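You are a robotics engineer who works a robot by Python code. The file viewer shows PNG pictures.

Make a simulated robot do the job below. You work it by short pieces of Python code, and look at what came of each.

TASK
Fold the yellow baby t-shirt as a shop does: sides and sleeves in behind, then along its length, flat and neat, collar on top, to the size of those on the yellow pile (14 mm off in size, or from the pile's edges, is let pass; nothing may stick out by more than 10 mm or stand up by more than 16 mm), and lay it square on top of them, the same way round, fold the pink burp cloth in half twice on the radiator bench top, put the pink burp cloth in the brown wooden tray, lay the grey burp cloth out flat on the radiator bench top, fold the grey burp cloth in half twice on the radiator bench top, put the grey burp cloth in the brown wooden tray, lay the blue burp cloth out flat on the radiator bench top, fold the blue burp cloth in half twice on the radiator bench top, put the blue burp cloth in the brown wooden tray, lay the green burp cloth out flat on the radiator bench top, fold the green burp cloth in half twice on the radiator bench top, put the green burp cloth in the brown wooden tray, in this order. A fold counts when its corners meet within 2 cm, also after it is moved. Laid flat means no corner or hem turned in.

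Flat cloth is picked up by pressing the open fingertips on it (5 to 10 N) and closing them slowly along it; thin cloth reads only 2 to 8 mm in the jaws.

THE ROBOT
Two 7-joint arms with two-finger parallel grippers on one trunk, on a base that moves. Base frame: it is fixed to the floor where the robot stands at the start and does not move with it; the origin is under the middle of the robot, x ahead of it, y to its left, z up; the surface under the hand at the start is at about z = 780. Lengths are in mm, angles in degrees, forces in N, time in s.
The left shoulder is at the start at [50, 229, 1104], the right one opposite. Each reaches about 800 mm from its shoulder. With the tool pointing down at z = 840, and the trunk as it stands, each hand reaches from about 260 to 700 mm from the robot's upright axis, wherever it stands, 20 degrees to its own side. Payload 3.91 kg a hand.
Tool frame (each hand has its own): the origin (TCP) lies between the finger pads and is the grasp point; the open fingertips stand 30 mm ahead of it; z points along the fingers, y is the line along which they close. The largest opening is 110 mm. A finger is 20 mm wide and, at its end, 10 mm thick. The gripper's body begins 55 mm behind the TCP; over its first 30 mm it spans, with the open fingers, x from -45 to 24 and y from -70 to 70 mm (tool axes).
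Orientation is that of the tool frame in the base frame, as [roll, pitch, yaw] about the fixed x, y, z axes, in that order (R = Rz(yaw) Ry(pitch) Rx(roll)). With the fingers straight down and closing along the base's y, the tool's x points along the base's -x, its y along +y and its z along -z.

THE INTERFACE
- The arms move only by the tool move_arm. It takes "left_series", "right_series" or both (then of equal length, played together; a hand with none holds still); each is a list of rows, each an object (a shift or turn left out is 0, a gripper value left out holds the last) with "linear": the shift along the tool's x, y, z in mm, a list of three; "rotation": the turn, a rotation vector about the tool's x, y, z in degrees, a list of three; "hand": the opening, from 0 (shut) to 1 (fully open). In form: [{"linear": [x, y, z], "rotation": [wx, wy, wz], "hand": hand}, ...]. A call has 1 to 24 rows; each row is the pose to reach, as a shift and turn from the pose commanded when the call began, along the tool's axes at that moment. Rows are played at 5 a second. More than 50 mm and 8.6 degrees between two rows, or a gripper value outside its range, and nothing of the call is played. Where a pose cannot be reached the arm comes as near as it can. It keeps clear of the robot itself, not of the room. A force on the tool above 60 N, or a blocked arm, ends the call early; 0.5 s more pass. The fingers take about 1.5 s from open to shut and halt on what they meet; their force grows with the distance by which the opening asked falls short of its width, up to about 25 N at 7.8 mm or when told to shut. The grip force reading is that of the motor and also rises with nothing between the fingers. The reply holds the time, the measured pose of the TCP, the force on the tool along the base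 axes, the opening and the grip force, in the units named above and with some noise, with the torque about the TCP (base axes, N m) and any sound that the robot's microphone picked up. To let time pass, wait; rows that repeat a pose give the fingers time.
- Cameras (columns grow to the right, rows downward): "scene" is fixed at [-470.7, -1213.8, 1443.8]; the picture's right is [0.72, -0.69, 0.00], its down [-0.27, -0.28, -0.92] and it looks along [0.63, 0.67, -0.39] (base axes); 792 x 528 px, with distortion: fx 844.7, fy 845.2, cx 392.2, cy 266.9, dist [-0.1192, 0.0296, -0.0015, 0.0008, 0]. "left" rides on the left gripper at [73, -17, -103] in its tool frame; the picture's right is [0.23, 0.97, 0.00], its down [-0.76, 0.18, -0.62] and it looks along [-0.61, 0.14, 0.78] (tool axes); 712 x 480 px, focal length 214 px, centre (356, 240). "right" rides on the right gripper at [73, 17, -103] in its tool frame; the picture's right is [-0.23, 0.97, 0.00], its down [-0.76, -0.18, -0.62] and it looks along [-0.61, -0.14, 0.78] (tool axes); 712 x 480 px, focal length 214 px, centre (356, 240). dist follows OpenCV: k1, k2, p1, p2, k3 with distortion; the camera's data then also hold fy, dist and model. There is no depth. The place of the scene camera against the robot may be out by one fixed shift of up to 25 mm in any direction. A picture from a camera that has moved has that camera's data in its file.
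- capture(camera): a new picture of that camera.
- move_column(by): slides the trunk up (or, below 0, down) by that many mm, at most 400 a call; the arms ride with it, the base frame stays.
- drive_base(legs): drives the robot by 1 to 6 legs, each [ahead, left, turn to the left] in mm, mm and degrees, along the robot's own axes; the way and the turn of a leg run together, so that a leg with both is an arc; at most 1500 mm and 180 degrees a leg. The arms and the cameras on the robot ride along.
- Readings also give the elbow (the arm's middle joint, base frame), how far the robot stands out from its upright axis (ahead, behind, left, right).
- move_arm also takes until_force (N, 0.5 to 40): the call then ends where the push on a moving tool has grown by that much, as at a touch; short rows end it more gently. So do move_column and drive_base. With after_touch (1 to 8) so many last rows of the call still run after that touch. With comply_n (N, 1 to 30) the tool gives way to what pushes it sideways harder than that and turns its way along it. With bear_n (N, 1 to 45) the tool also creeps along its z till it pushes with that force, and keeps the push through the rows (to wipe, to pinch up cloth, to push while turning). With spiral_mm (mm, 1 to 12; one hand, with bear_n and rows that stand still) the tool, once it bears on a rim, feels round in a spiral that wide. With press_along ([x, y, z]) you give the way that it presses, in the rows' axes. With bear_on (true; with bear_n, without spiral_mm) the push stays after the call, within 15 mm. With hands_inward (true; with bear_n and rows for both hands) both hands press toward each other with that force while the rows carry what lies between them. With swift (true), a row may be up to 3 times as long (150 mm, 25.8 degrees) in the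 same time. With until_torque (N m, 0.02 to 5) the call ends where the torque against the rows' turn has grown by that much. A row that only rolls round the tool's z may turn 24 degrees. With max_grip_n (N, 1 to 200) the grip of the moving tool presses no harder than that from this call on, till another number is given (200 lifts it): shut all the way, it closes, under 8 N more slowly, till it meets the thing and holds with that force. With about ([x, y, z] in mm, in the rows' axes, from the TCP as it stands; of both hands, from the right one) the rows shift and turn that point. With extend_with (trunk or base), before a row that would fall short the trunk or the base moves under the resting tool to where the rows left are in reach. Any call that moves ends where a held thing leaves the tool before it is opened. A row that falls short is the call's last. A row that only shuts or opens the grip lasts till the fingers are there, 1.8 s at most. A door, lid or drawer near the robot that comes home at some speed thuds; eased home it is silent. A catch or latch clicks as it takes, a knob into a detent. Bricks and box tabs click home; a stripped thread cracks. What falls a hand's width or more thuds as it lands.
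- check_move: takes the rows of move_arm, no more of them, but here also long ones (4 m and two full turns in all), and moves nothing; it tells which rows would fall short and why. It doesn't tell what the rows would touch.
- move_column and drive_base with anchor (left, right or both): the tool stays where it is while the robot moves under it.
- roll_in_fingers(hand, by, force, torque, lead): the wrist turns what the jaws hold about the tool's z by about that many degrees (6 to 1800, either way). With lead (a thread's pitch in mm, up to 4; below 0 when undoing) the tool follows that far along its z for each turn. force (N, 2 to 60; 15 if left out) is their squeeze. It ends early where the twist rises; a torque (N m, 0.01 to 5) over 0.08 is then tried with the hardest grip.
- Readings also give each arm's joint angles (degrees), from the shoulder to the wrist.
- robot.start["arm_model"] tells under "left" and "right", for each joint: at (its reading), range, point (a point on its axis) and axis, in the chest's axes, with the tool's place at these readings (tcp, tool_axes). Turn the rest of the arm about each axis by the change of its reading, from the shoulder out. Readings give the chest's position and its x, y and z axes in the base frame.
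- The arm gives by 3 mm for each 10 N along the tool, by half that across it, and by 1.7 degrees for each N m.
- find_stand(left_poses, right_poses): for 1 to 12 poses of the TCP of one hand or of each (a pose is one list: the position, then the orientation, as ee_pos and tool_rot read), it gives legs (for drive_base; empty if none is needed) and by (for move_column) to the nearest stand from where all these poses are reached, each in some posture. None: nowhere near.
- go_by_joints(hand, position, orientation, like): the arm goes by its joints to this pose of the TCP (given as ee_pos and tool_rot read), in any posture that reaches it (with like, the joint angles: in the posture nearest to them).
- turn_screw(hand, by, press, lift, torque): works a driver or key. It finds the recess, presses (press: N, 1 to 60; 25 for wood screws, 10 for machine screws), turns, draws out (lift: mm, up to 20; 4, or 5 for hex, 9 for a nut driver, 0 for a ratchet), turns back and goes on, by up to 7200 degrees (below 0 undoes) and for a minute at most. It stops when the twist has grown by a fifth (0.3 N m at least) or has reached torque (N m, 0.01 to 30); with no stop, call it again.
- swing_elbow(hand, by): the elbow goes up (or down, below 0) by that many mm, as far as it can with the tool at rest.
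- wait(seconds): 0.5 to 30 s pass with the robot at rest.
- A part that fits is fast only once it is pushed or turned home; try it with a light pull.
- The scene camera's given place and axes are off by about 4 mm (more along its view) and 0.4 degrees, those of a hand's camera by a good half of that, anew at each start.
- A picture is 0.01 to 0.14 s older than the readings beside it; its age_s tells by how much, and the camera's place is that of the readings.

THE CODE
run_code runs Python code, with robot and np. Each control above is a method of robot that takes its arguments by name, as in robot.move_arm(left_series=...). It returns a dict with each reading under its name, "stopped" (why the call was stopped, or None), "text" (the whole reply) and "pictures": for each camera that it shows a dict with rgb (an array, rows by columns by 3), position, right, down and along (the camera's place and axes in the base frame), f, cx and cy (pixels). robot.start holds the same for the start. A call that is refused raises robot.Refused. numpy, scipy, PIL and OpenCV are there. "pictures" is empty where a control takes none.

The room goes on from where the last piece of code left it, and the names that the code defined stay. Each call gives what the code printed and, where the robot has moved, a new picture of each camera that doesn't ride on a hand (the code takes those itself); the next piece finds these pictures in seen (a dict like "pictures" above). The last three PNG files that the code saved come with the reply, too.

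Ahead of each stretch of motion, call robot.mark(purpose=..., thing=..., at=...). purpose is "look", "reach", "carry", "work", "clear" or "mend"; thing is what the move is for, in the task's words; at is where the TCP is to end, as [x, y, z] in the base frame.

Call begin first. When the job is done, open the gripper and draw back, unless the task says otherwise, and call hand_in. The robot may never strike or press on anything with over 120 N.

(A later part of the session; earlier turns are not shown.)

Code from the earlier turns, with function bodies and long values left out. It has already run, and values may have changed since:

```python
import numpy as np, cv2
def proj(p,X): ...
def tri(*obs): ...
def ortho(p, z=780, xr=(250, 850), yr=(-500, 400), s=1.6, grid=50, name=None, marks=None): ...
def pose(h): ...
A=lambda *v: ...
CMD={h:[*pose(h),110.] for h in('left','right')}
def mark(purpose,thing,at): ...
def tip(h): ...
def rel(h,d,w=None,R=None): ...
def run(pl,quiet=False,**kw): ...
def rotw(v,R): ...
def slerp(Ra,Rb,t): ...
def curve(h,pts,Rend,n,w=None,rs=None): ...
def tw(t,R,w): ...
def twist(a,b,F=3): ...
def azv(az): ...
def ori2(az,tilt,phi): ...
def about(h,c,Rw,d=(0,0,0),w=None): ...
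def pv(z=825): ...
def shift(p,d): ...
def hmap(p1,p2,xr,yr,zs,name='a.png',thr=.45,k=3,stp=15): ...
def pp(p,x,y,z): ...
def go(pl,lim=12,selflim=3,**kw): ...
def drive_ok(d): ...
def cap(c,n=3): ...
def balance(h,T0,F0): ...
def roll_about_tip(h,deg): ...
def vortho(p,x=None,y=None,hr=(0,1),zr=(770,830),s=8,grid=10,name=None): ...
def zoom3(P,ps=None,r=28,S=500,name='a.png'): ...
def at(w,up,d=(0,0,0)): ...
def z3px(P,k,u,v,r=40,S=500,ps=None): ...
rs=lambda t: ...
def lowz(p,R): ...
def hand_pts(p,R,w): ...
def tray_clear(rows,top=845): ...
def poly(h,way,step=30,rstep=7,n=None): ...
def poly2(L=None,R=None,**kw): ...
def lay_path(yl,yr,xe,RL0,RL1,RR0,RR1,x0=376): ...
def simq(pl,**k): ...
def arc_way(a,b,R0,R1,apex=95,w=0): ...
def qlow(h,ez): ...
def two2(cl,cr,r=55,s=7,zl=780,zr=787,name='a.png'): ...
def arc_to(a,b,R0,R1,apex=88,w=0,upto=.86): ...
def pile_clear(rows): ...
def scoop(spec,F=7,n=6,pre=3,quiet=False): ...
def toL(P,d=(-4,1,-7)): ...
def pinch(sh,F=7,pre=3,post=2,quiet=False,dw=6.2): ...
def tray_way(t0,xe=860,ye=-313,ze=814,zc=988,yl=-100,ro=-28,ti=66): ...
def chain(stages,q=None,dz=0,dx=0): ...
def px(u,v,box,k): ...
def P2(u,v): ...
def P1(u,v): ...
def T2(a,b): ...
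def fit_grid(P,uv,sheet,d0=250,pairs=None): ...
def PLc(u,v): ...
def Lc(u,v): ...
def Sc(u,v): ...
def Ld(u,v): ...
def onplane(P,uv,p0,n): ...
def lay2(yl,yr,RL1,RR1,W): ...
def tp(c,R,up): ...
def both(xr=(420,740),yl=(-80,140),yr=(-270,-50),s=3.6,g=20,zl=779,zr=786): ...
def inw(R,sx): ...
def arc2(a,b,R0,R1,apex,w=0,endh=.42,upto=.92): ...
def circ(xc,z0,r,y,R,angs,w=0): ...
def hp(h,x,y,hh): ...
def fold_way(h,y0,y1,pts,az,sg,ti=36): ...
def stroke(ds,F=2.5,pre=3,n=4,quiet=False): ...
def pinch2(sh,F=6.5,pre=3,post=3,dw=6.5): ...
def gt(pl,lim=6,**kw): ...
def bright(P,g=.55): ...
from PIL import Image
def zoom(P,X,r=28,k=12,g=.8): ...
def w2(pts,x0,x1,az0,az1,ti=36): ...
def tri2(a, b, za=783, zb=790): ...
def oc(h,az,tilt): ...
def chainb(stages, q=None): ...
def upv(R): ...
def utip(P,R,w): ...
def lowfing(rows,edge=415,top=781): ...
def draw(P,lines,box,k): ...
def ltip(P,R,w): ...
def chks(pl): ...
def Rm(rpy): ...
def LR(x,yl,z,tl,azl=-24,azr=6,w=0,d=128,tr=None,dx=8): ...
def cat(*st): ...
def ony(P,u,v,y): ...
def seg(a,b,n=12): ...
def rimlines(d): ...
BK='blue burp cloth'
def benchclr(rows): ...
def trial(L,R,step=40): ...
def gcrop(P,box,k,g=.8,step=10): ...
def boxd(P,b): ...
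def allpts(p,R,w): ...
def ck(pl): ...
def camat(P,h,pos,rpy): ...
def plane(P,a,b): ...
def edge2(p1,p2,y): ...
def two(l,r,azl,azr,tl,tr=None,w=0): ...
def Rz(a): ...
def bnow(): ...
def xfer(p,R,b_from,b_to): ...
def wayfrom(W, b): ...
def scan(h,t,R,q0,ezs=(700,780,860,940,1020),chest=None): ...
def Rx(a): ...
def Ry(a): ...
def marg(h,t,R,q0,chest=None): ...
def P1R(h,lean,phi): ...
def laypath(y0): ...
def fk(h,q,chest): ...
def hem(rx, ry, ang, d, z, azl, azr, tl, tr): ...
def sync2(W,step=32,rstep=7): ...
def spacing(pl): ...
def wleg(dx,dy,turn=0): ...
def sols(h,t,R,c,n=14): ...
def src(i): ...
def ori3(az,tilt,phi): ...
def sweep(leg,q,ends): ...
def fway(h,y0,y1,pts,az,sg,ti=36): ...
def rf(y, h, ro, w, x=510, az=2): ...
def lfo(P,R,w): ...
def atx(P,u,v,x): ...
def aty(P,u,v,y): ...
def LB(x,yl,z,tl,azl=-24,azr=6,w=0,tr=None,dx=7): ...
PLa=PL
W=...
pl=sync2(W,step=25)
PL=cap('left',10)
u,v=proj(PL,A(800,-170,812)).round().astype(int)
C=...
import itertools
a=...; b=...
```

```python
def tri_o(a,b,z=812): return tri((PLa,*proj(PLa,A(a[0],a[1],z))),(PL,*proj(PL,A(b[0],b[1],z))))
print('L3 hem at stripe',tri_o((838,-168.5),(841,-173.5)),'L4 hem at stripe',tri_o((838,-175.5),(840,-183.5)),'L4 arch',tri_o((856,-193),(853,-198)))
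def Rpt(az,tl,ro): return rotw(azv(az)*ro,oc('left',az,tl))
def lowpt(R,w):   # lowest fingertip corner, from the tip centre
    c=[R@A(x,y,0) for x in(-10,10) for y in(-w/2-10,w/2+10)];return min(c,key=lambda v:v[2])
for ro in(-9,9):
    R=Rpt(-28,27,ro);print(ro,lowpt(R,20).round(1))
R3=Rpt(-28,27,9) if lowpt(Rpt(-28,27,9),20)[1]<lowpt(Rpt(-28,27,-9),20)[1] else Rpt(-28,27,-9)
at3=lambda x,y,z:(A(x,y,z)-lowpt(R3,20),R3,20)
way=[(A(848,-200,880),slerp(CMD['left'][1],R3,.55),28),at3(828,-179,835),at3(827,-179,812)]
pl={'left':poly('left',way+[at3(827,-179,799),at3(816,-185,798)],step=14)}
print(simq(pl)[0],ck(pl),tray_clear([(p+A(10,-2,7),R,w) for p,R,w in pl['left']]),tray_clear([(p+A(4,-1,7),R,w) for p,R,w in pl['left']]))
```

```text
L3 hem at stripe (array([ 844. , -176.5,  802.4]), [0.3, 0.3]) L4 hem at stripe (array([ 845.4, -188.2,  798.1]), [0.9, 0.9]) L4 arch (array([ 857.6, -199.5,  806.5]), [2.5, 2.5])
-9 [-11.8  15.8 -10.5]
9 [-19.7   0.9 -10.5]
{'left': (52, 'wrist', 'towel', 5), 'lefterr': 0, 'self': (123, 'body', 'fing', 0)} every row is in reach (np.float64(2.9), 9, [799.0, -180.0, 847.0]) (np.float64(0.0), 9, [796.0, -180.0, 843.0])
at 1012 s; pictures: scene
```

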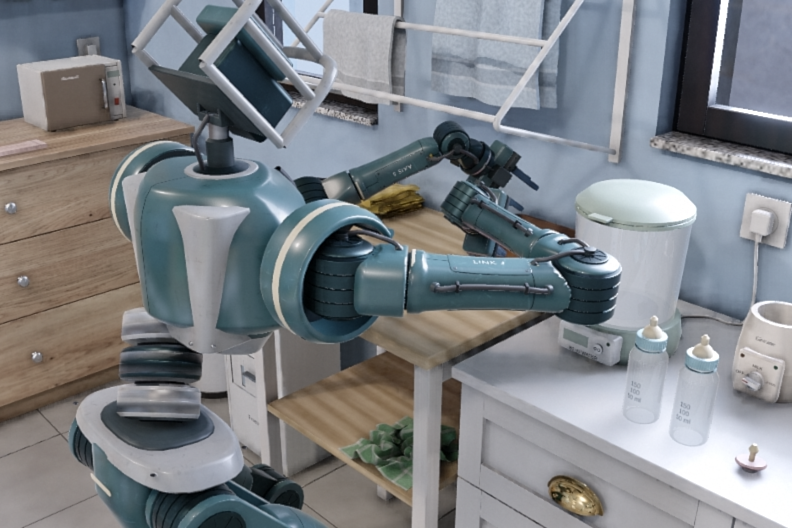

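```python
import linecache, inspect
ks=sorted([k for k in linecache.cache.keys() if not k.startswith('/')], key=lambda k: (len(k),k))
P=cap('left',4);S=cap('scene',3)
from PIL import Image
Image.fromarray(cv2.resize(bright(P,.8)['rgb'],None,fx=2,fy=2,interpolation=cv2.INTER_CUBIC)).save('a.png')
Image.fromarray(zoom(P,(812,-182,798),r=50,k=10)).save('b.png')
Image.fromarray(cv2.resize(S['rgb'],None,fx=2,fy=2,interpolation=cv2.INTER_CUBIC)).save('c.png')
print(P['position'],proj(P,A(812,-182,798)))
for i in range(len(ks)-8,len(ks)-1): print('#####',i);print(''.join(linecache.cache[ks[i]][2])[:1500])
```

```text
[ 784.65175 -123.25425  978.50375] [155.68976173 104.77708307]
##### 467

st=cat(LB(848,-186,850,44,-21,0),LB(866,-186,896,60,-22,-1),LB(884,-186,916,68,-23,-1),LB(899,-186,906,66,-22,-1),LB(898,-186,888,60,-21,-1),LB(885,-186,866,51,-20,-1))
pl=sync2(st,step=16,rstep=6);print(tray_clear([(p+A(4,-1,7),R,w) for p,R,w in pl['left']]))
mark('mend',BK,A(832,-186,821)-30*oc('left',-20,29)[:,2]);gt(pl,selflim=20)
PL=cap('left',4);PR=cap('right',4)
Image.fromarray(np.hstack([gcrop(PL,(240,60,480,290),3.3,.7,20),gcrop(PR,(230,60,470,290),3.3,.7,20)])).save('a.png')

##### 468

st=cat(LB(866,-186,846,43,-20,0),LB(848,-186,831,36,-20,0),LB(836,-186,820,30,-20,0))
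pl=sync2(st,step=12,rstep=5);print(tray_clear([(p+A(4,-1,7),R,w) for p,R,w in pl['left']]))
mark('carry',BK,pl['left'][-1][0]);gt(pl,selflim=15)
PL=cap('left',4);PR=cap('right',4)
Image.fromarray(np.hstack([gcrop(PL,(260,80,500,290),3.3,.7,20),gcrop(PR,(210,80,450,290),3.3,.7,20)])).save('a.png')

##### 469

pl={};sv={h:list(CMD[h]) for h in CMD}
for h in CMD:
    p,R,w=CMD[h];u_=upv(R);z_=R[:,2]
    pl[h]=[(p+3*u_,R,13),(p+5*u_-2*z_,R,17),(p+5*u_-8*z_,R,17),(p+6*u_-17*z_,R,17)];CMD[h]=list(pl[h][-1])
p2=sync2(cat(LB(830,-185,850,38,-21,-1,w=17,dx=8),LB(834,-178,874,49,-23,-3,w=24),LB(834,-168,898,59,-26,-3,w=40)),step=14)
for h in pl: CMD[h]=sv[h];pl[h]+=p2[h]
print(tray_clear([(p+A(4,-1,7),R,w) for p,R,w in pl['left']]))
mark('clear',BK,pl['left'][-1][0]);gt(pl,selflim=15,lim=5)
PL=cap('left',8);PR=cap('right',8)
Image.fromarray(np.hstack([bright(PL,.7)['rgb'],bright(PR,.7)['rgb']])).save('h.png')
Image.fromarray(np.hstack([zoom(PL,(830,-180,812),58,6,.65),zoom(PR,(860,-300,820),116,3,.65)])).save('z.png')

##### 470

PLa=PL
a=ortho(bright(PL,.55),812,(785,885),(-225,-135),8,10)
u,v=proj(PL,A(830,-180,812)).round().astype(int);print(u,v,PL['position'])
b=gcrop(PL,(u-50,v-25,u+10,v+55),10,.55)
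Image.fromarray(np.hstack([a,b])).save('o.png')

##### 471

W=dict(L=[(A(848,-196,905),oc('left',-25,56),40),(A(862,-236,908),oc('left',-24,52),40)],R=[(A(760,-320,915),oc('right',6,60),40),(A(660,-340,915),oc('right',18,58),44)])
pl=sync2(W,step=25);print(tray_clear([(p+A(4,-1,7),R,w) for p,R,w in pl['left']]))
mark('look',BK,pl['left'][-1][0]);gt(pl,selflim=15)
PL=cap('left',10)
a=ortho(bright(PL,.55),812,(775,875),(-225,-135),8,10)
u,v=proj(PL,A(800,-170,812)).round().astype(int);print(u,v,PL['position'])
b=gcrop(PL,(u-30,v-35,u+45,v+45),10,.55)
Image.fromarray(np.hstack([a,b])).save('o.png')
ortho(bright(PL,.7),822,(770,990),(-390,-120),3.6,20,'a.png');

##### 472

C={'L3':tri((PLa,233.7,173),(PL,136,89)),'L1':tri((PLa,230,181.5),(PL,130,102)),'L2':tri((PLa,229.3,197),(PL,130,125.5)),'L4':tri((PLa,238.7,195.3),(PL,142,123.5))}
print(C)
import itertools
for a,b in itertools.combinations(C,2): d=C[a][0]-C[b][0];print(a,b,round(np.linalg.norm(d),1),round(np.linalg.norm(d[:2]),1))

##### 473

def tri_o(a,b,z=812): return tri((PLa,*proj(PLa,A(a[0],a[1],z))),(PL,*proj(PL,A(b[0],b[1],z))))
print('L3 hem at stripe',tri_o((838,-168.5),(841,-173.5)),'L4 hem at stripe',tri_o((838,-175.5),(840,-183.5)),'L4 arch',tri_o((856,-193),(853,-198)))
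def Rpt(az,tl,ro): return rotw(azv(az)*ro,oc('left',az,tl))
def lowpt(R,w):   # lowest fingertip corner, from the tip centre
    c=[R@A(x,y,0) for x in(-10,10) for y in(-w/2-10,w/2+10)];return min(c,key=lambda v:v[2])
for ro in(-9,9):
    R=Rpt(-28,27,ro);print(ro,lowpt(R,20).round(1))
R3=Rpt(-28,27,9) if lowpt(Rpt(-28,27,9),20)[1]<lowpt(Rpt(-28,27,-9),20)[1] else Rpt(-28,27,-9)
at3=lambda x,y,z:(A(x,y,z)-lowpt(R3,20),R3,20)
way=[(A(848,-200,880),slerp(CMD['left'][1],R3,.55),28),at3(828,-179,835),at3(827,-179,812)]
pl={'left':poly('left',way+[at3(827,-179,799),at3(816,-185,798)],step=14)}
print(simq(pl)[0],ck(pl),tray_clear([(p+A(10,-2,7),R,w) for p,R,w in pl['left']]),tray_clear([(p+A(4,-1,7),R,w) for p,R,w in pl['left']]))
at 1012 s; pictures: a.png, b.png, c.png
```

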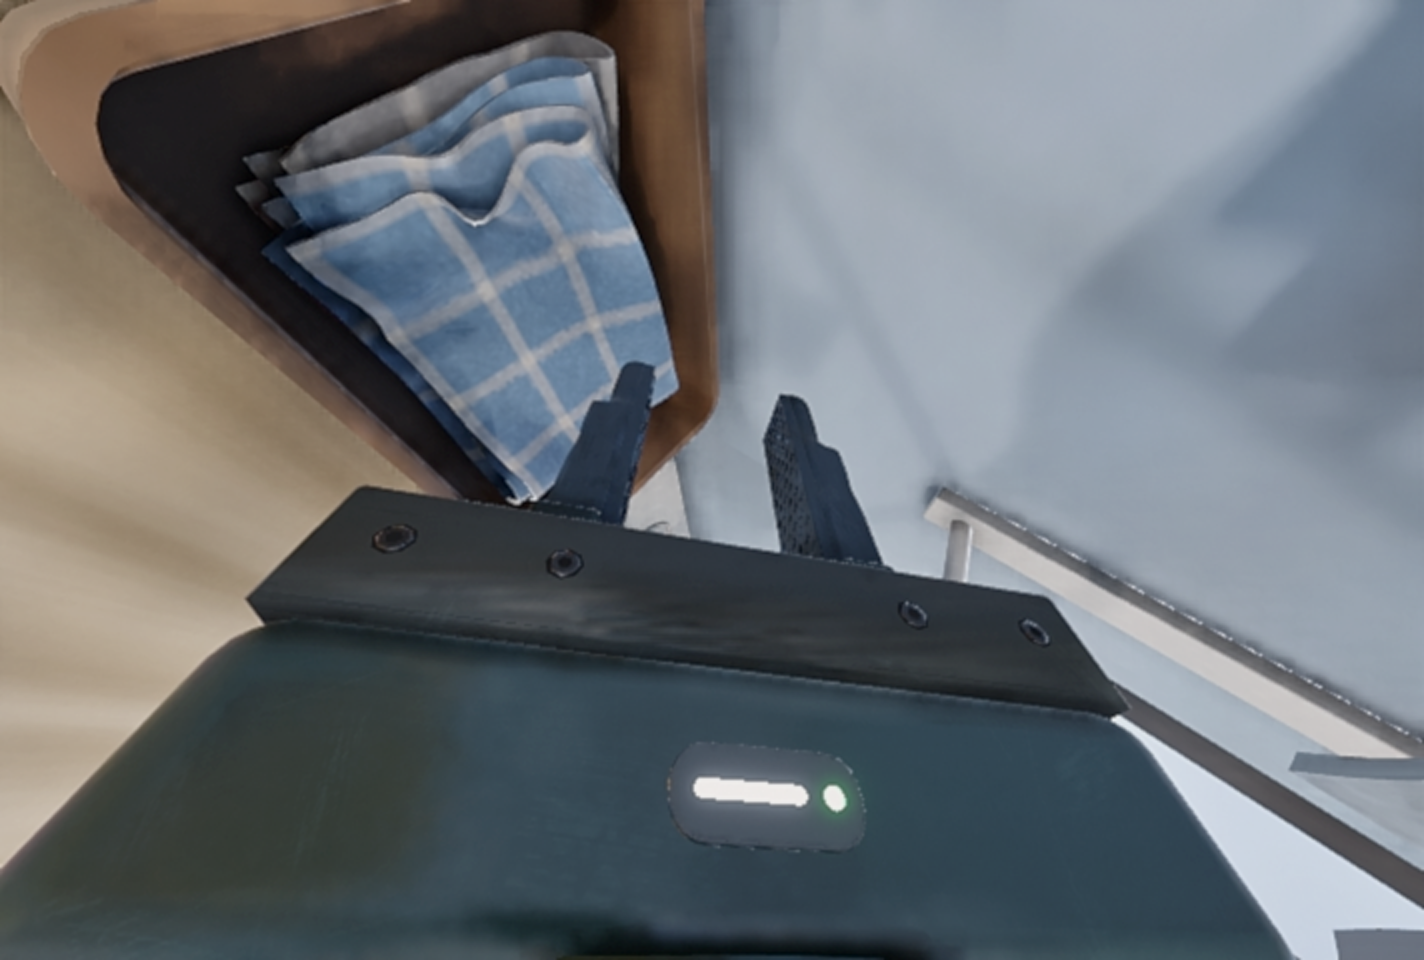

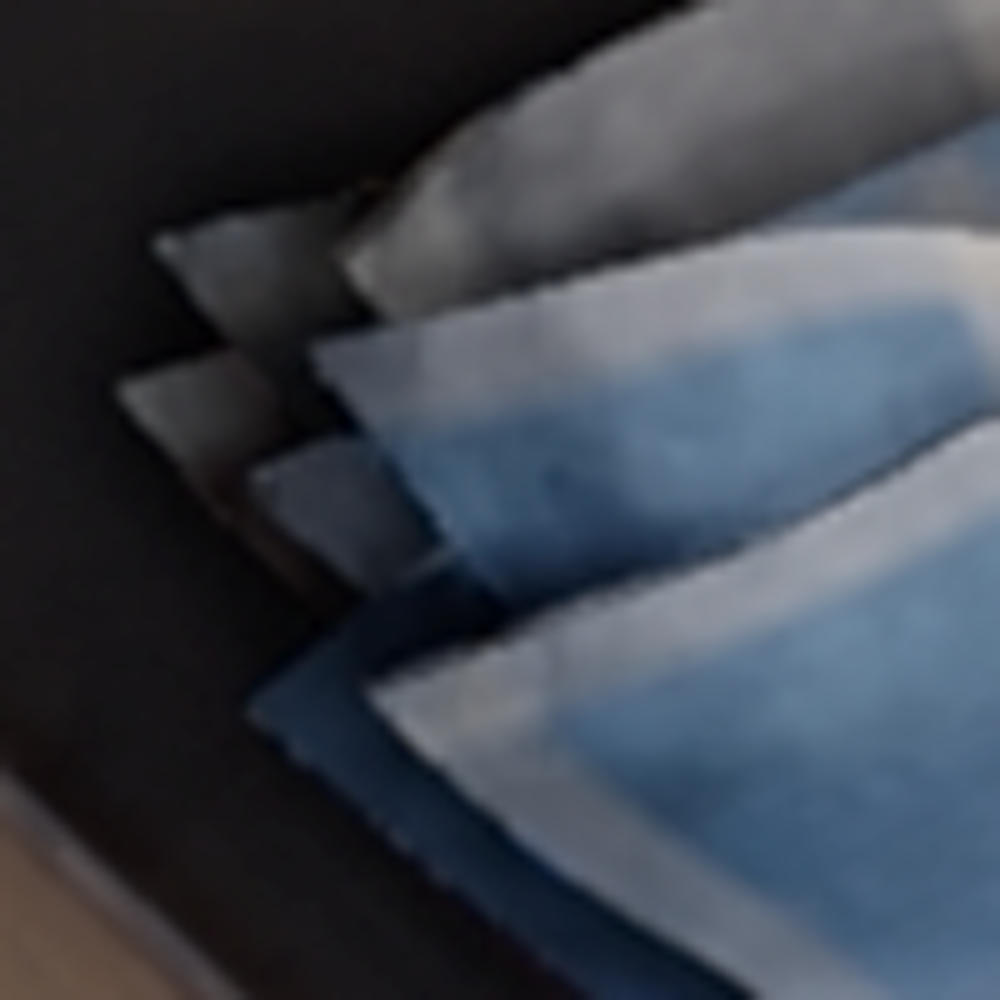

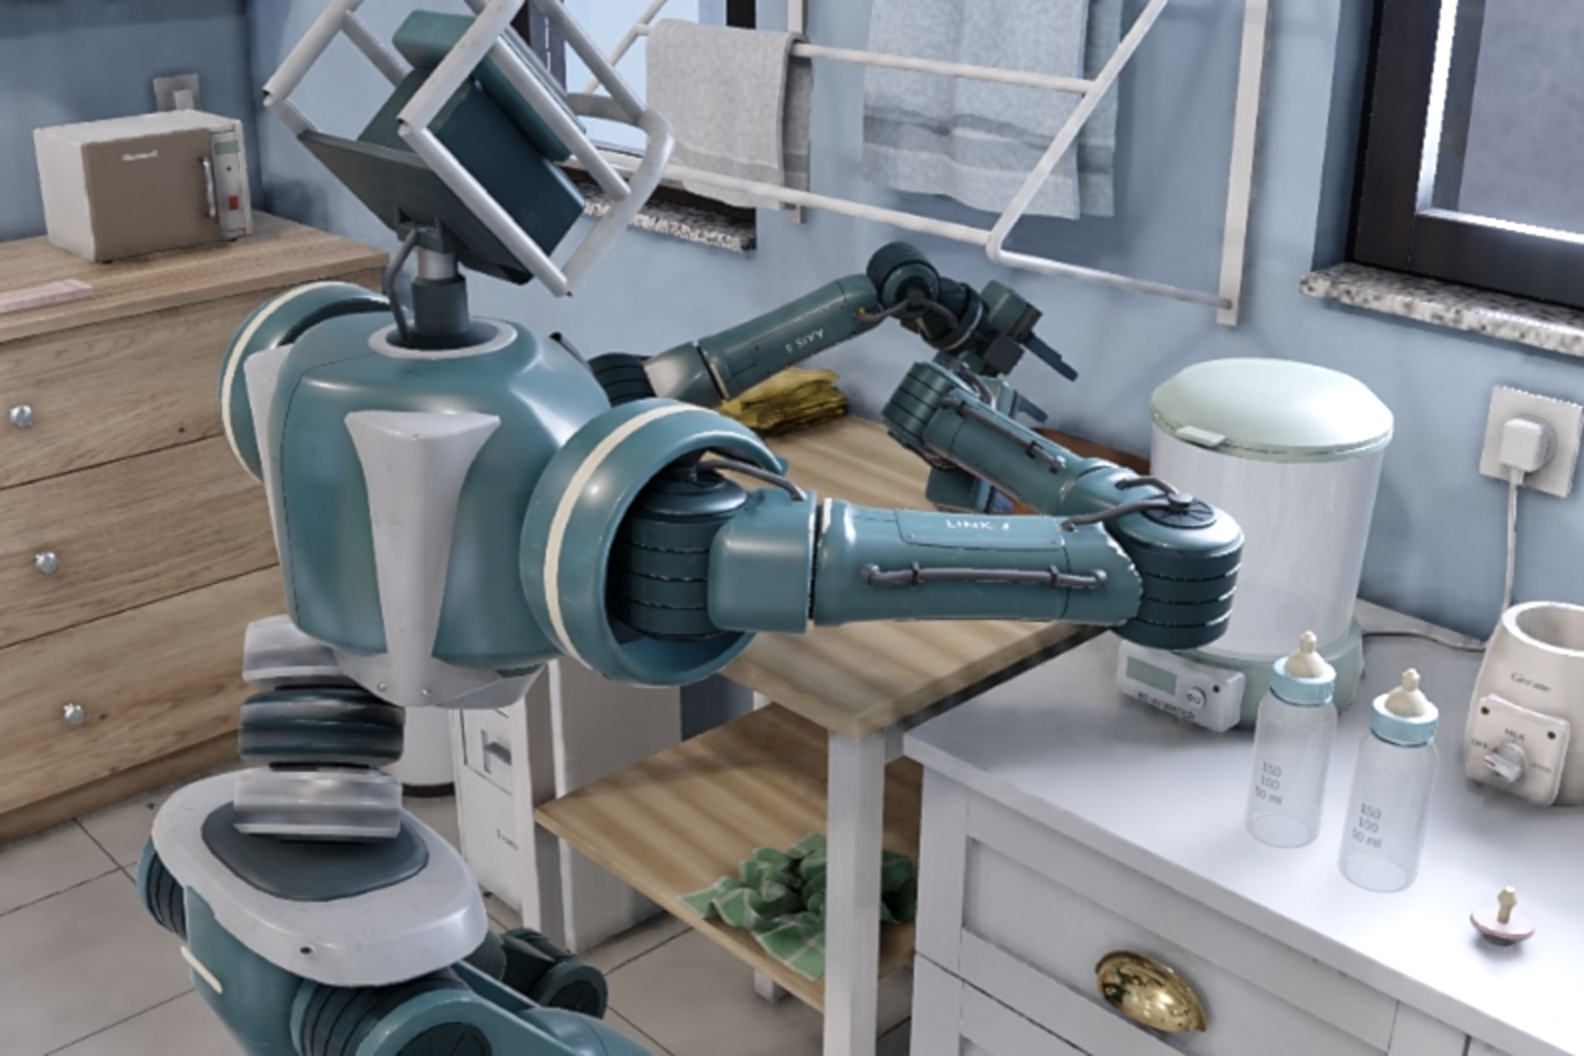

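```python
for az,tl,w in [(-28,27,20),(-28,22,20),(-28,18,20),(-28,14,20),(-28,22,34),(-45,20,24),(-10,20,24)]:
    R=Rpt(az,tl,9)
    a3=lambda x,y,z:(A(x,y,z)-lowpt(R,w),R,w)
    way=[(A(848,-200,880),slerp(CMD['left'][1],R,.55),28),a3(832,-179,835),a3(831,-178,812),a3(831,-178,800),a3(820,-183,798)]
    pl={'left':poly('left',way,step=14)}
    ww,q=simq(pl)
    print(az,tl,w,lowpt(R,w).round(1),{k:(v[:3] if isinstance(v,tuple) else float(v)) for k,v in ww.items()},q['left'].round(),ck(pl)[:150],tray_clear([(p+A(10,-2,7),R_,w_) for p,R_,w_ in pl['left']]),tray_clear([(p+A(4,-1,7),R_,w_) for p,R_,w_ in pl['left']]))
```

```text
-28 27 20 [-19.7   0.9 -10.5] {'left': (50, 'wrist', 'towel'), 'lefterr': 0.0, 'self': (123, 'body', 'fing')} [  75.   -3.  -46.   35. -144.   73.   87.] every row is in reach (np.float64(6.4), 9, [803.0, -178.0, 847.0]) (np.float64(1.9), 9, [797.0, -177.0, 847.0])
-28 22 20 [-20.5   1.   -9. ] {'left': (38, 'wrist', 'towel'), 'lefterr': 8.9, 'self': (123, 'body', 'fing')} [  86.  -12.  -49.    8. -137.   68.   79.] left hand would fall short: row 7, 8, 9 (row 7: the arm is stretched; short by 13.0 mm and 3.0 degrees; another posture of the arm reaches the last po (np.float64(10.2), 9, [806.0, -180.0, 849.0]) (np.float64(5.2), 9, [800.0, -179.0, 849.0])
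-28 18 20 [-21.    1.1  -7.7] {'left': (31, 'wrist', 'towel'), 'lefterr': 21.3, 'self': (124, 'body', 'fing')} [  86.  -13.  -47.    8. -140.   71.   80.] left hand would fall short: row 6, 7, 8, 9, 10 (row 6: the arm is stretched; short by 12.0 mm and 5.0 degrees; no clear posture reaches the last pose  (np.float64(13.2), 9, [809.0, -182.0, 851.0]) (np.float64(8.2), 9, [803.0, -181.0, 851.0])
-28 14 20 [-21.4   1.1  -6.3] {'left': (30, 'fore', 'bar'), 'lefterr': 33.8, 'self': (121, 'fore', 'body')} [  86.  -13.  -50.    8. -137.   74.   80.] left hand would fall short: row 5, 6, 7, 8, 9, 10 (row 5: the arm is stretched; short by 7.0 mm and 3.0 degrees; no clear posture reaches the last pos (np.float64(16.3), 9, [812.0, -184.0, 852.0]) (np.float64(10.8), 9, [808.0, -183.0, 847.0])
-28 22 34 [-26.    4.4 -11.6] {'left': (38, 'wrist', 'towel'), 'lefterr': 14.2, 'self': (123, 'body', 'fing')} [  86.  -13.  -49.    8. -137.   67.   79.] left hand would fall short: row 6, 7, 8, 9, 10 (row 6: the arm is stretched; short by 7.0 mm and 2.0 degrees; no clear posture reaches the last pose f (np.float64(10.2), 9, [806.0, -180.0, 849.0]) (np.float64(5.2), 9, [800.0, -179.0, 849.0])
-45 20 24 [-20.8   8.5  -9. ] {'left': (32, 'wrist', 'towel'), 'lefterr': 16.3, 'self': (128, 'body', 'fing')} [  86.  -11.  -44.    8. -135.   69.   59.] left hand would fall short: row 6, 7, 8, 9, 10 (row 6: the arm is stretched; short by 9.0 mm and 4.0 degrees; no clear posture reaches the last pose f (np.float64(13.6), 9, [810.0, -175.0, 850.0]) (np.float64(8.3), 9, [804.0, -174.0, 850.0])
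-10 20 24 [-21.9  -5.   -9. ] {'left': (36, 'wrist', 'towel'), 'lefterr': 22.0, 'self': (112, 'fore', 'body')} [  86.  -14.  -52.    8. -141.   71.  100.] left hand would fall short: row 6, 7, 8, 9, 10 (row 6: the arm is stretched; short by 12.0 mm and 5.0 degrees; no clear posture reaches the last pose  (np.float64(11.6), 9, [808.0, -188.0, 850.0]) (np.float64(6.6), 9, [802.0, -187.0, 850.0])
at 1012 s; pictures: scene
```

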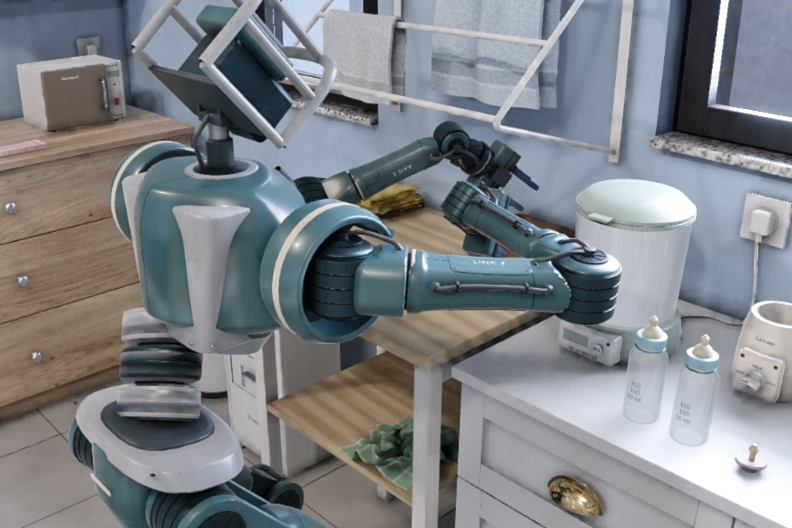

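```python
R3=Rpt(-35,26,9)
at3=lambda x,y,z:(A(x,y,z)-lowpt(R3,20),R3,20)
way=[(A(850,-204,882),slerp(CMD['left'][1],R3,.55),28),at3(831,-178,836),at3(830,-177.5,816)]
pl={'left':poly('left',way+[at3(830,-177.5,799),at3(819,-182,798)],step=14)}
print(simq(pl)[0],ck(pl),tray_clear([(p+A(10,-2,7),R,w) for p,R,w in pl['left']]))
pl={'left':poly('left',way,step=14)}
mark('mend',BK,pl['left'][-1][0]);go(pl)
PL=cap('left',8)
c=tip('left')+lowpt(R3,20);print(c,proj(PL,c),PL['position'])
u,v=proj(PL,A(820,-178,800)).round().astype(int)
Image.fromarray(gcrop(PL,(u-70,v-60,u+70,v+50),9,.6)).save('a.png')
for n,X in dict(L1=(803,-177.5,794.6),L2=(794.4,-186.4,797),L3=(809.8,-173.4,794.7),L4=(799.5,-185.4,803.5),T=(830,-177.5,800)).items(): print(n,proj(PL,A(*X)).round(1))
```

```text
{'left': (44, 'wrist', 'towel', 5), 'lefterr': 0, 'self': (125, 'body', 'fing', 0)} every row is in reach (np.float64(7.1), 9, [804.0, -174.0, 847.0])
{'left': (45, 'wrist', 'towel'), 'self': (125, 'body', 'fing')}
  reply: ['stops so far: 1']
t 1013.9 stopped None base [112.4, -242.7, 0.1] chest [112.8, -244.1, 1026.0]
  left [836.2, -176.6, 853.3] [153.7, -9.0, 55.1] F [0.0, -0.3, 0.2] w 20.5 g 0.0 elb [469.0, -52.8, 990.2] q [81, -4, -45, 25, -138, 71, 75] err [-0.2  0.2  0.4]
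  right [635.5, -347.8, 931.4] [-122.1, -0.2, -72.0] F [-0.3, -0.9, 0.2] w 43.2 g 0.1 elb [391.0, -682.9, 1014.0] q [86, 46, -85, 122, 37, -66, -22] err [-0.3  0.1  0.5]
[(61, 'wrist', 'towel'), (52, 'cam', 'steril')] (157, 'fore', 'body')
[ 830.  -177.5  816. ] [325.1727326  209.32196131] [818.94225 -94.88425 949.871  ]
L1 [287.1 217.9]
L2 [285.3 233.2]
L3 [291.3 209.2]
L4 [291.9 232.6]
T [317.8 201. ]
at 1014 s; pictures: scene, a.png
```

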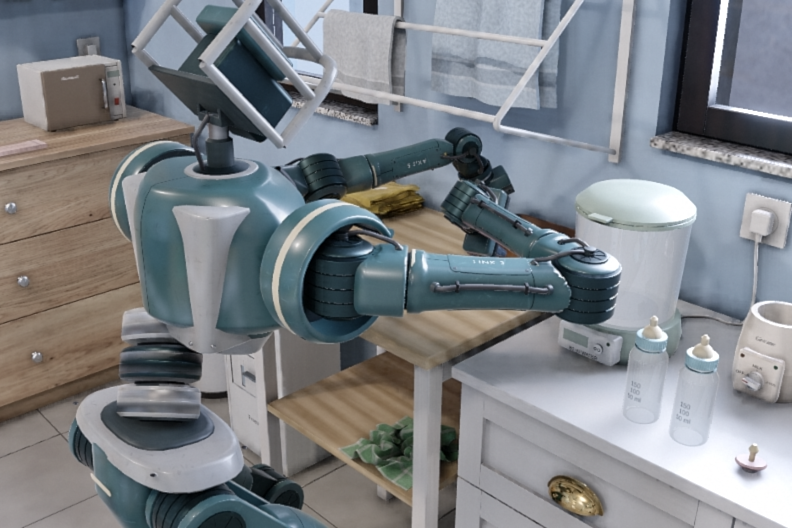

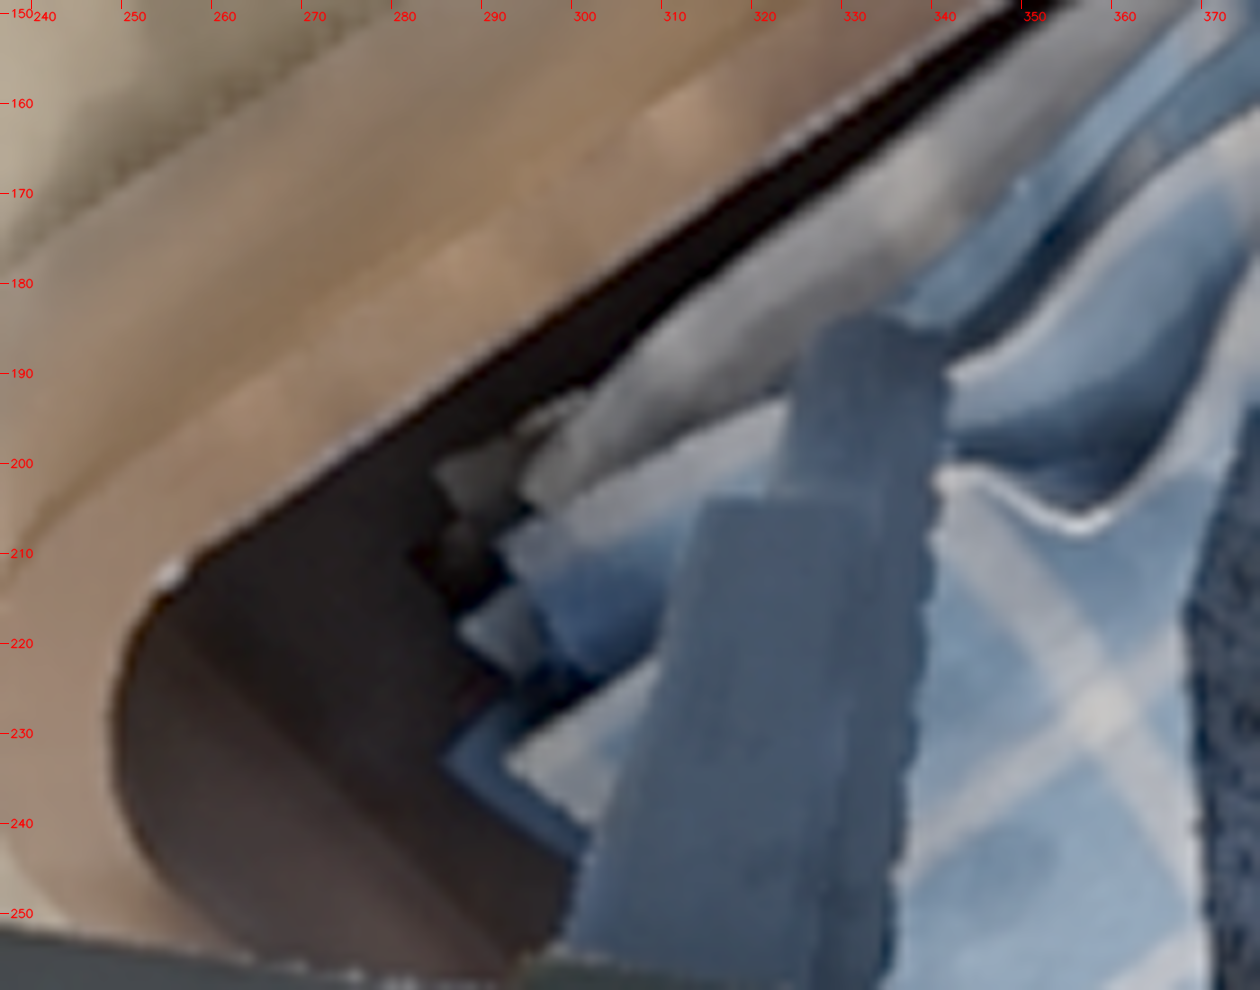

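```python
pl={'left':poly('left',[at3(830,-177.5,805),at3(829.5,-177.5,799)],step=5)}
pl['left']+= [pl['left'][-1]]
mark('mend',BK,pl['left'][-1][0]);go(pl)
PL=cap('left',8)
u,v=proj(PL,A(820,-178,800)).round().astype(int)
Image.fromarray(gcrop(PL,(u-70,v-60,u+70,v+50),9,.6)).save('a.png')
CB=dict(L1=(803,-177.5,794.6),L2=(794.4,-186.4,797),L3=(809.8,-173.4,794.7),L4=(799.5,-185.4,803.5))
for n,X in CB.items(): print(n,proj(PL,A(*X)).round(1))
```

```text
{'left': (64, 'wrist', 'towel'), 'self': (153, 'wrist', 'fing')}
  reply: ['stops so far: 1']
t 1015.0 stopped None base [112.4, -242.7, 0.1] chest [112.9, -243.9, 1026.0]
  left [835.5, -175.8, 836.0] [153.7, -9.0, 55.1] F [0.0, 0.0, 0.0] w 20.5 g 0.1 elb [468.0, -50.1, 980.0] q [79, -4, -46, 26, -138, 70, 75] err [-0.4  1.   0.1]
  right [635.6, -347.7, 931.4] [-122.1, -0.2, -72.0] F [-0.2, -0.8, 0.3] w 43.2 g 0.0 elb [391.0, -682.9, 1014.0] q [86, 46, -85, 122, 37, -66, -22] err [-0.2  0.2  0.5]
[(76, 'wrist', 'towel'), (52, 'cam', 'steril')] (153, 'wrist', 'fing')
L1 [294.2 228.2]
L2 [292.2 244.5]
L3 [298.9 219. ]
L4 [299.5 244.2]
at 1015 s; pictures: scene, a.png
```

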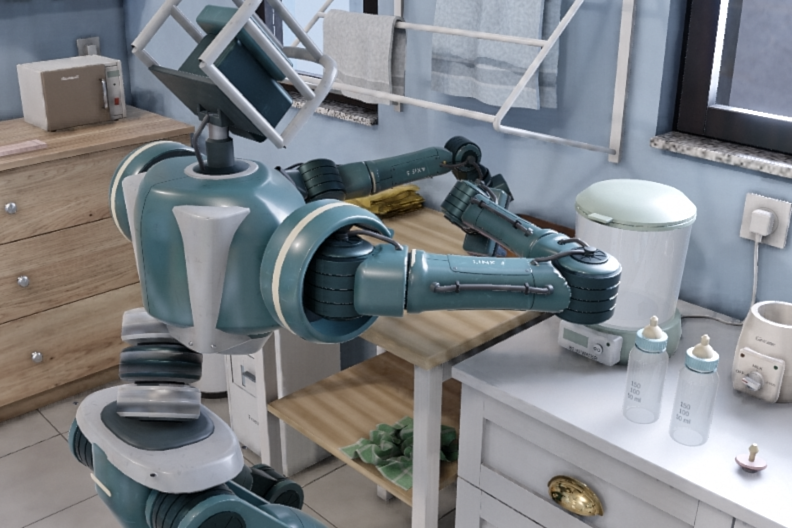

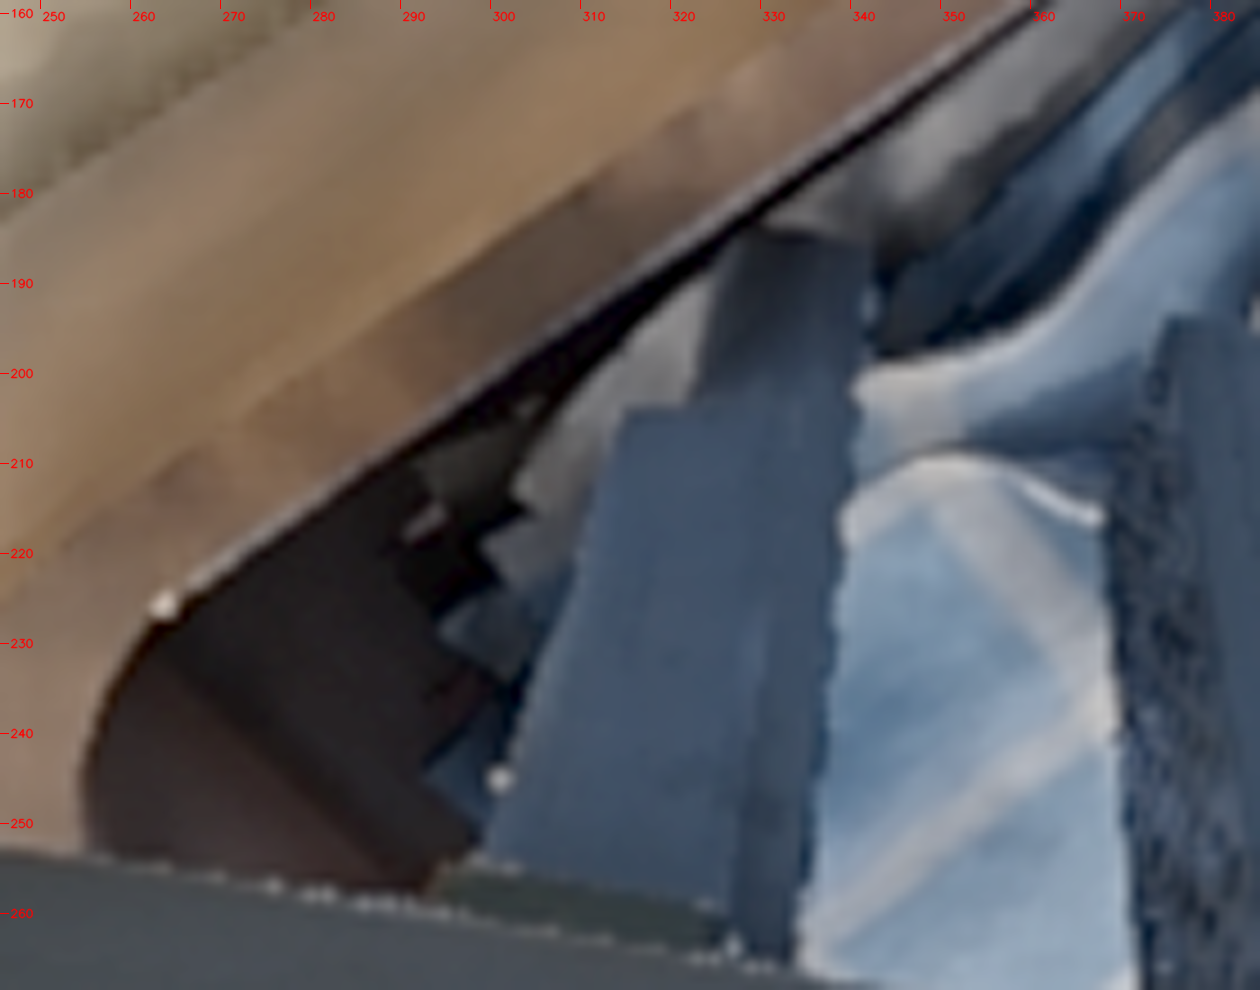

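```python
def lk():
    global PL
    PL=cap('left',8)
    u,v=proj(PL,A(820,-178,800)).round().astype(int)
    im=gcrop(PL,(u-70,v-60,u+70,v+50),9,.55)
    for n,X in CB.items():
        q=proj(PL,A(*X));c=(int((q[0]+.5-(u-70))*9),int((q[1]+.5-(v-60))*9));cv2.circle(im,c,4,(255,255,0),1)
    Image.fromarray(im).save('a.png')
pl={'left':[ (lambda t:(t[0]-30*R3[:,2],R3,20))(at3(*c)) for c in [(829.5,-178,796.5),(829.5,-178,796.3),(827,-179,796),(824.5,-180,795.5),(824.5,-180,795.5)]]}
mark('mend',BK,pl['left'][-1][0]);go(pl);lk()
```

```text
{'left': (77, 'wrist', 'towel'), 'self': (147, 'wrist', 'fing')}
  reply: ['stops so far: 1']
t 1016.1 stopped None base [112.4, -242.7, 0.1] chest [112.8, -244.1, 1026.0]
  left [830.4, -178.9, 833.3] [153.7, -9.0, 55.1] F [-0.1, -0.1, 0.0] w 20.5 g 0.0 elb [466.9, -43.9, 970.8] q [77, -3, -46, 30, -138, 71, 77] err [-0.5  0.4  0.9]
  right [635.5, -347.9, 931.4] [-122.1, -0.2, -72.0] F [-0.3, -0.9, 0.3] w 43.2 g 0.0 elb [391.0, -682.9, 1014.0] q [86, 46, -85, 122, 37, -66, -22] err [-0.3 -0.   0.5]
[(81, 'wrist', 'towel'), (52, 'cam', 'steril')] (148, 'wrist', 'fing')
at 1016 s; pictures: scene, a.png
```

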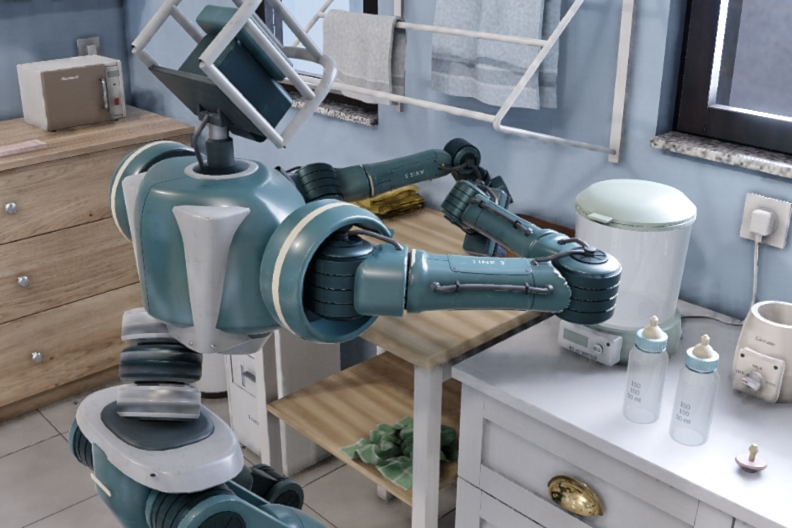

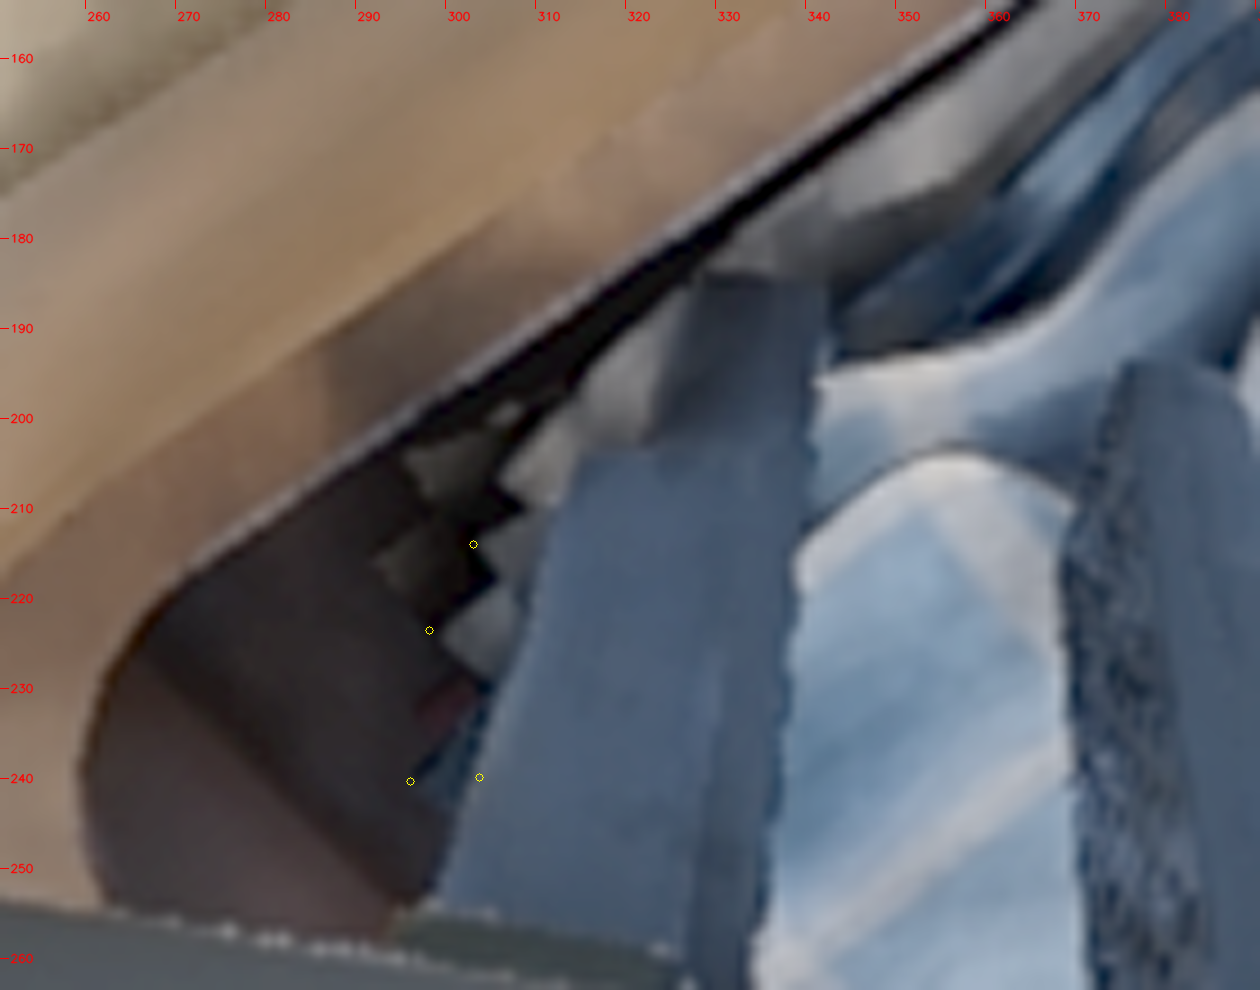

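```python
r3=lambda *c:(at3(*c)[0]-30*R3[:,2],R3,20)
pl={'left':[r3(825.5,-179,z) for z in np.arange(794.7,787.5,-.8)]}
mark('mend',BK,pl['left'][-1][0]);go(pl,until_force=.7);print(pose('left')[0]+30*R3[:,2]+lowpt(R3,20));lk()
```

```text
{'left': (80, 'wrist', 'towel'), 'self': (148, 'wrist', 'fing')}
  reply: ['stops so far: 1']
t 1018.5 stopped None base [112.4, -242.7, 0.1] chest [112.8, -244.0, 1026.0]
  left [831.3, -177.5, 824.8] [153.7, -9.0, 55.1] F [0.1, -0.2, 0.2] w 20.5 g 0.1 elb [467.1, -45.0, 968.0] q [77, -3, -46, 29, -138, 70, 77] err [-0.6  0.8  0.4]
  right [635.5, -347.8, 931.4] [-122.1, -0.2, -72.0] F [-0.4, -0.9, 0.2] w 43.2 g 0.1 elb [391.0, -682.9, 1014.0] q [86, 46, -85, 122, 37, -66, -22] err [-0.3  0.1  0.5]
[(87, 'wrist', 'towel'), (52, 'cam', 'steril')] (148, 'wrist', 'fing')
[ 824.88871319 -178.24457761  787.94432194]
at 1019 s; pictures: scene, a.png
```

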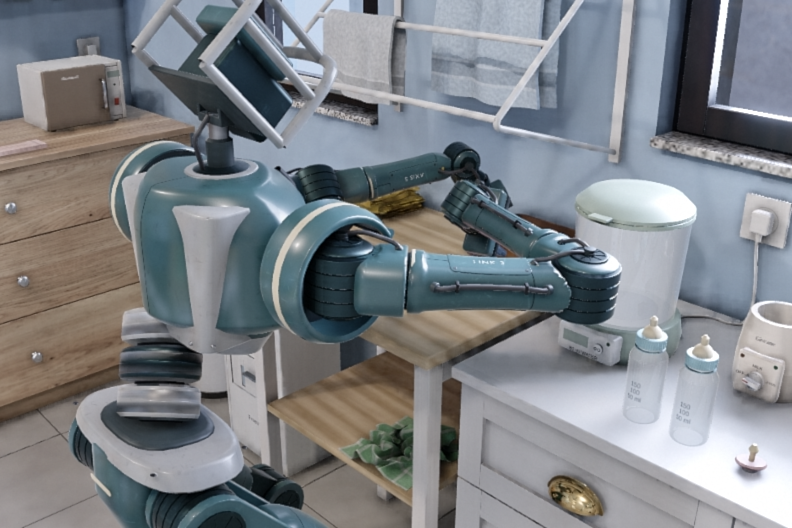

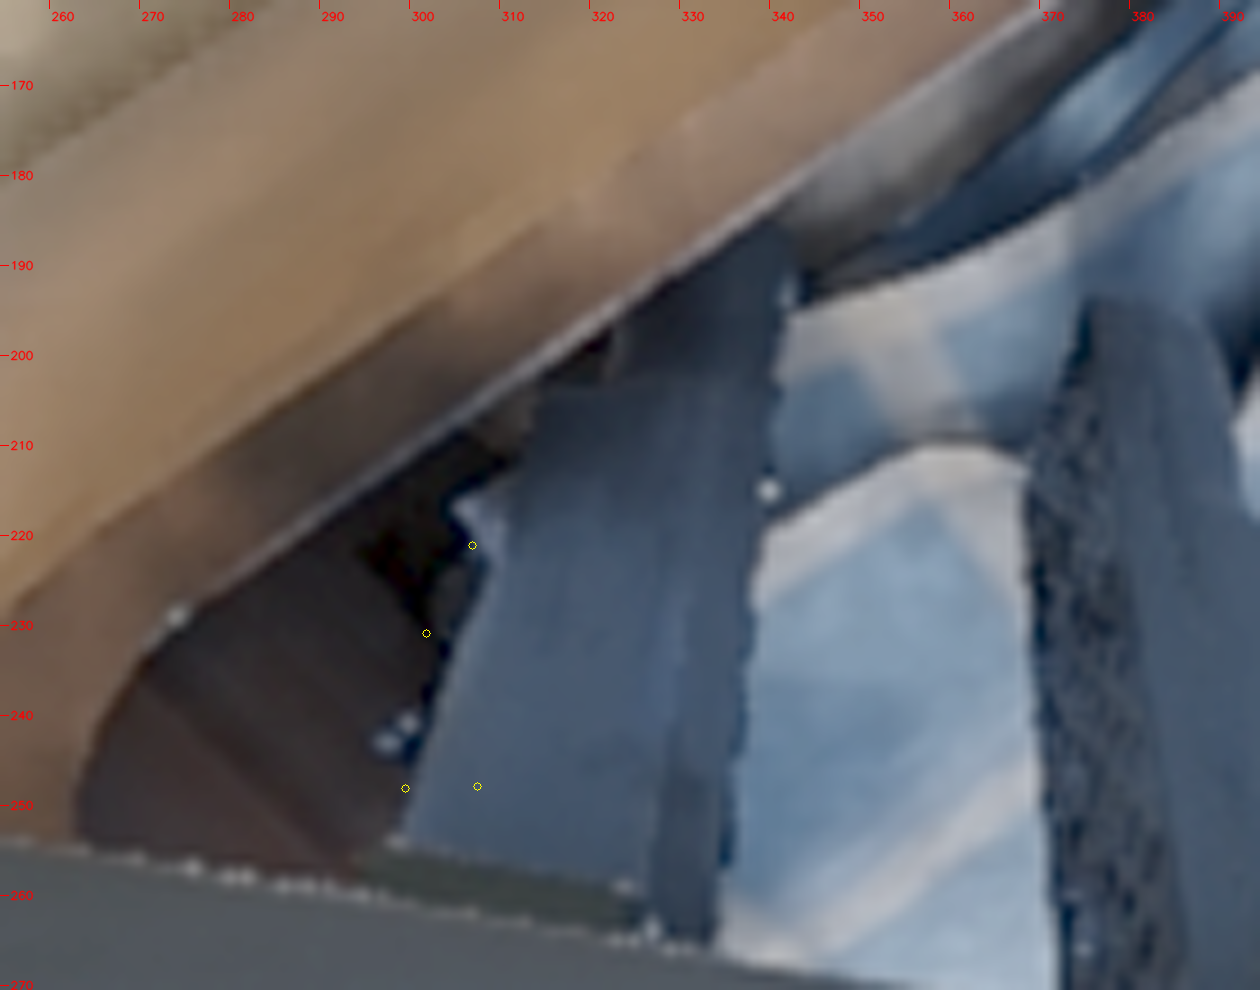

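```python
pl={'left':[r3(825.5-7*f,-179-3.5*f,787.3) for f in np.linspace(0,1,5)[1:]]}
print(tray_clear([(p+A(10,-2,7),R,w) for p,R,w in pl['left']]))
mark('mend',BK,pl['left'][-1][0]);go(pl,until_force=2.5);print(pose('left')[0]+30*R3[:,2]+lowpt(R3,20));lk()
```

```text
(np.float64(1.2), 3, [798.0, -173.0, 845.0])
{'left': (87, 'wrist', 'towel'), 'self': (141, 'wrist', 'fing')}
  reply: ['stops so far: 1']
t 1019.8 stopped None base [112.4, -242.7, 0.1] chest [112.8, -244.0, 1026.0]
  left [824.6, -181.3, 824.4] [153.6, -9.0, 55.1] F [0.0, 0.2, 0.9] w 20.5 g 0.1 elb [466.1, -38.0, 958.9] q [75, -2, -47, 34, -139, 72, 79] err [-0.3  0.5  0.2]
  right [635.6, -347.8, 931.4] [-122.1, -0.2, -72.0] F [-0.3, -0.8, 0.1] w 43.2 g 0.1 elb [391.0, -682.9, 1014.0] q [86, 46, -85, 122, 37, -66, -22] err [-0.2  0.1  0.5]
[(91, 'wrist', 'towel'), (52, 'cam', 'steril')] (142, 'wrist', 'fing')
[ 818.18871319 -182.04457761  787.54432194]
at 1020 s; pictures: scene, a.png
```

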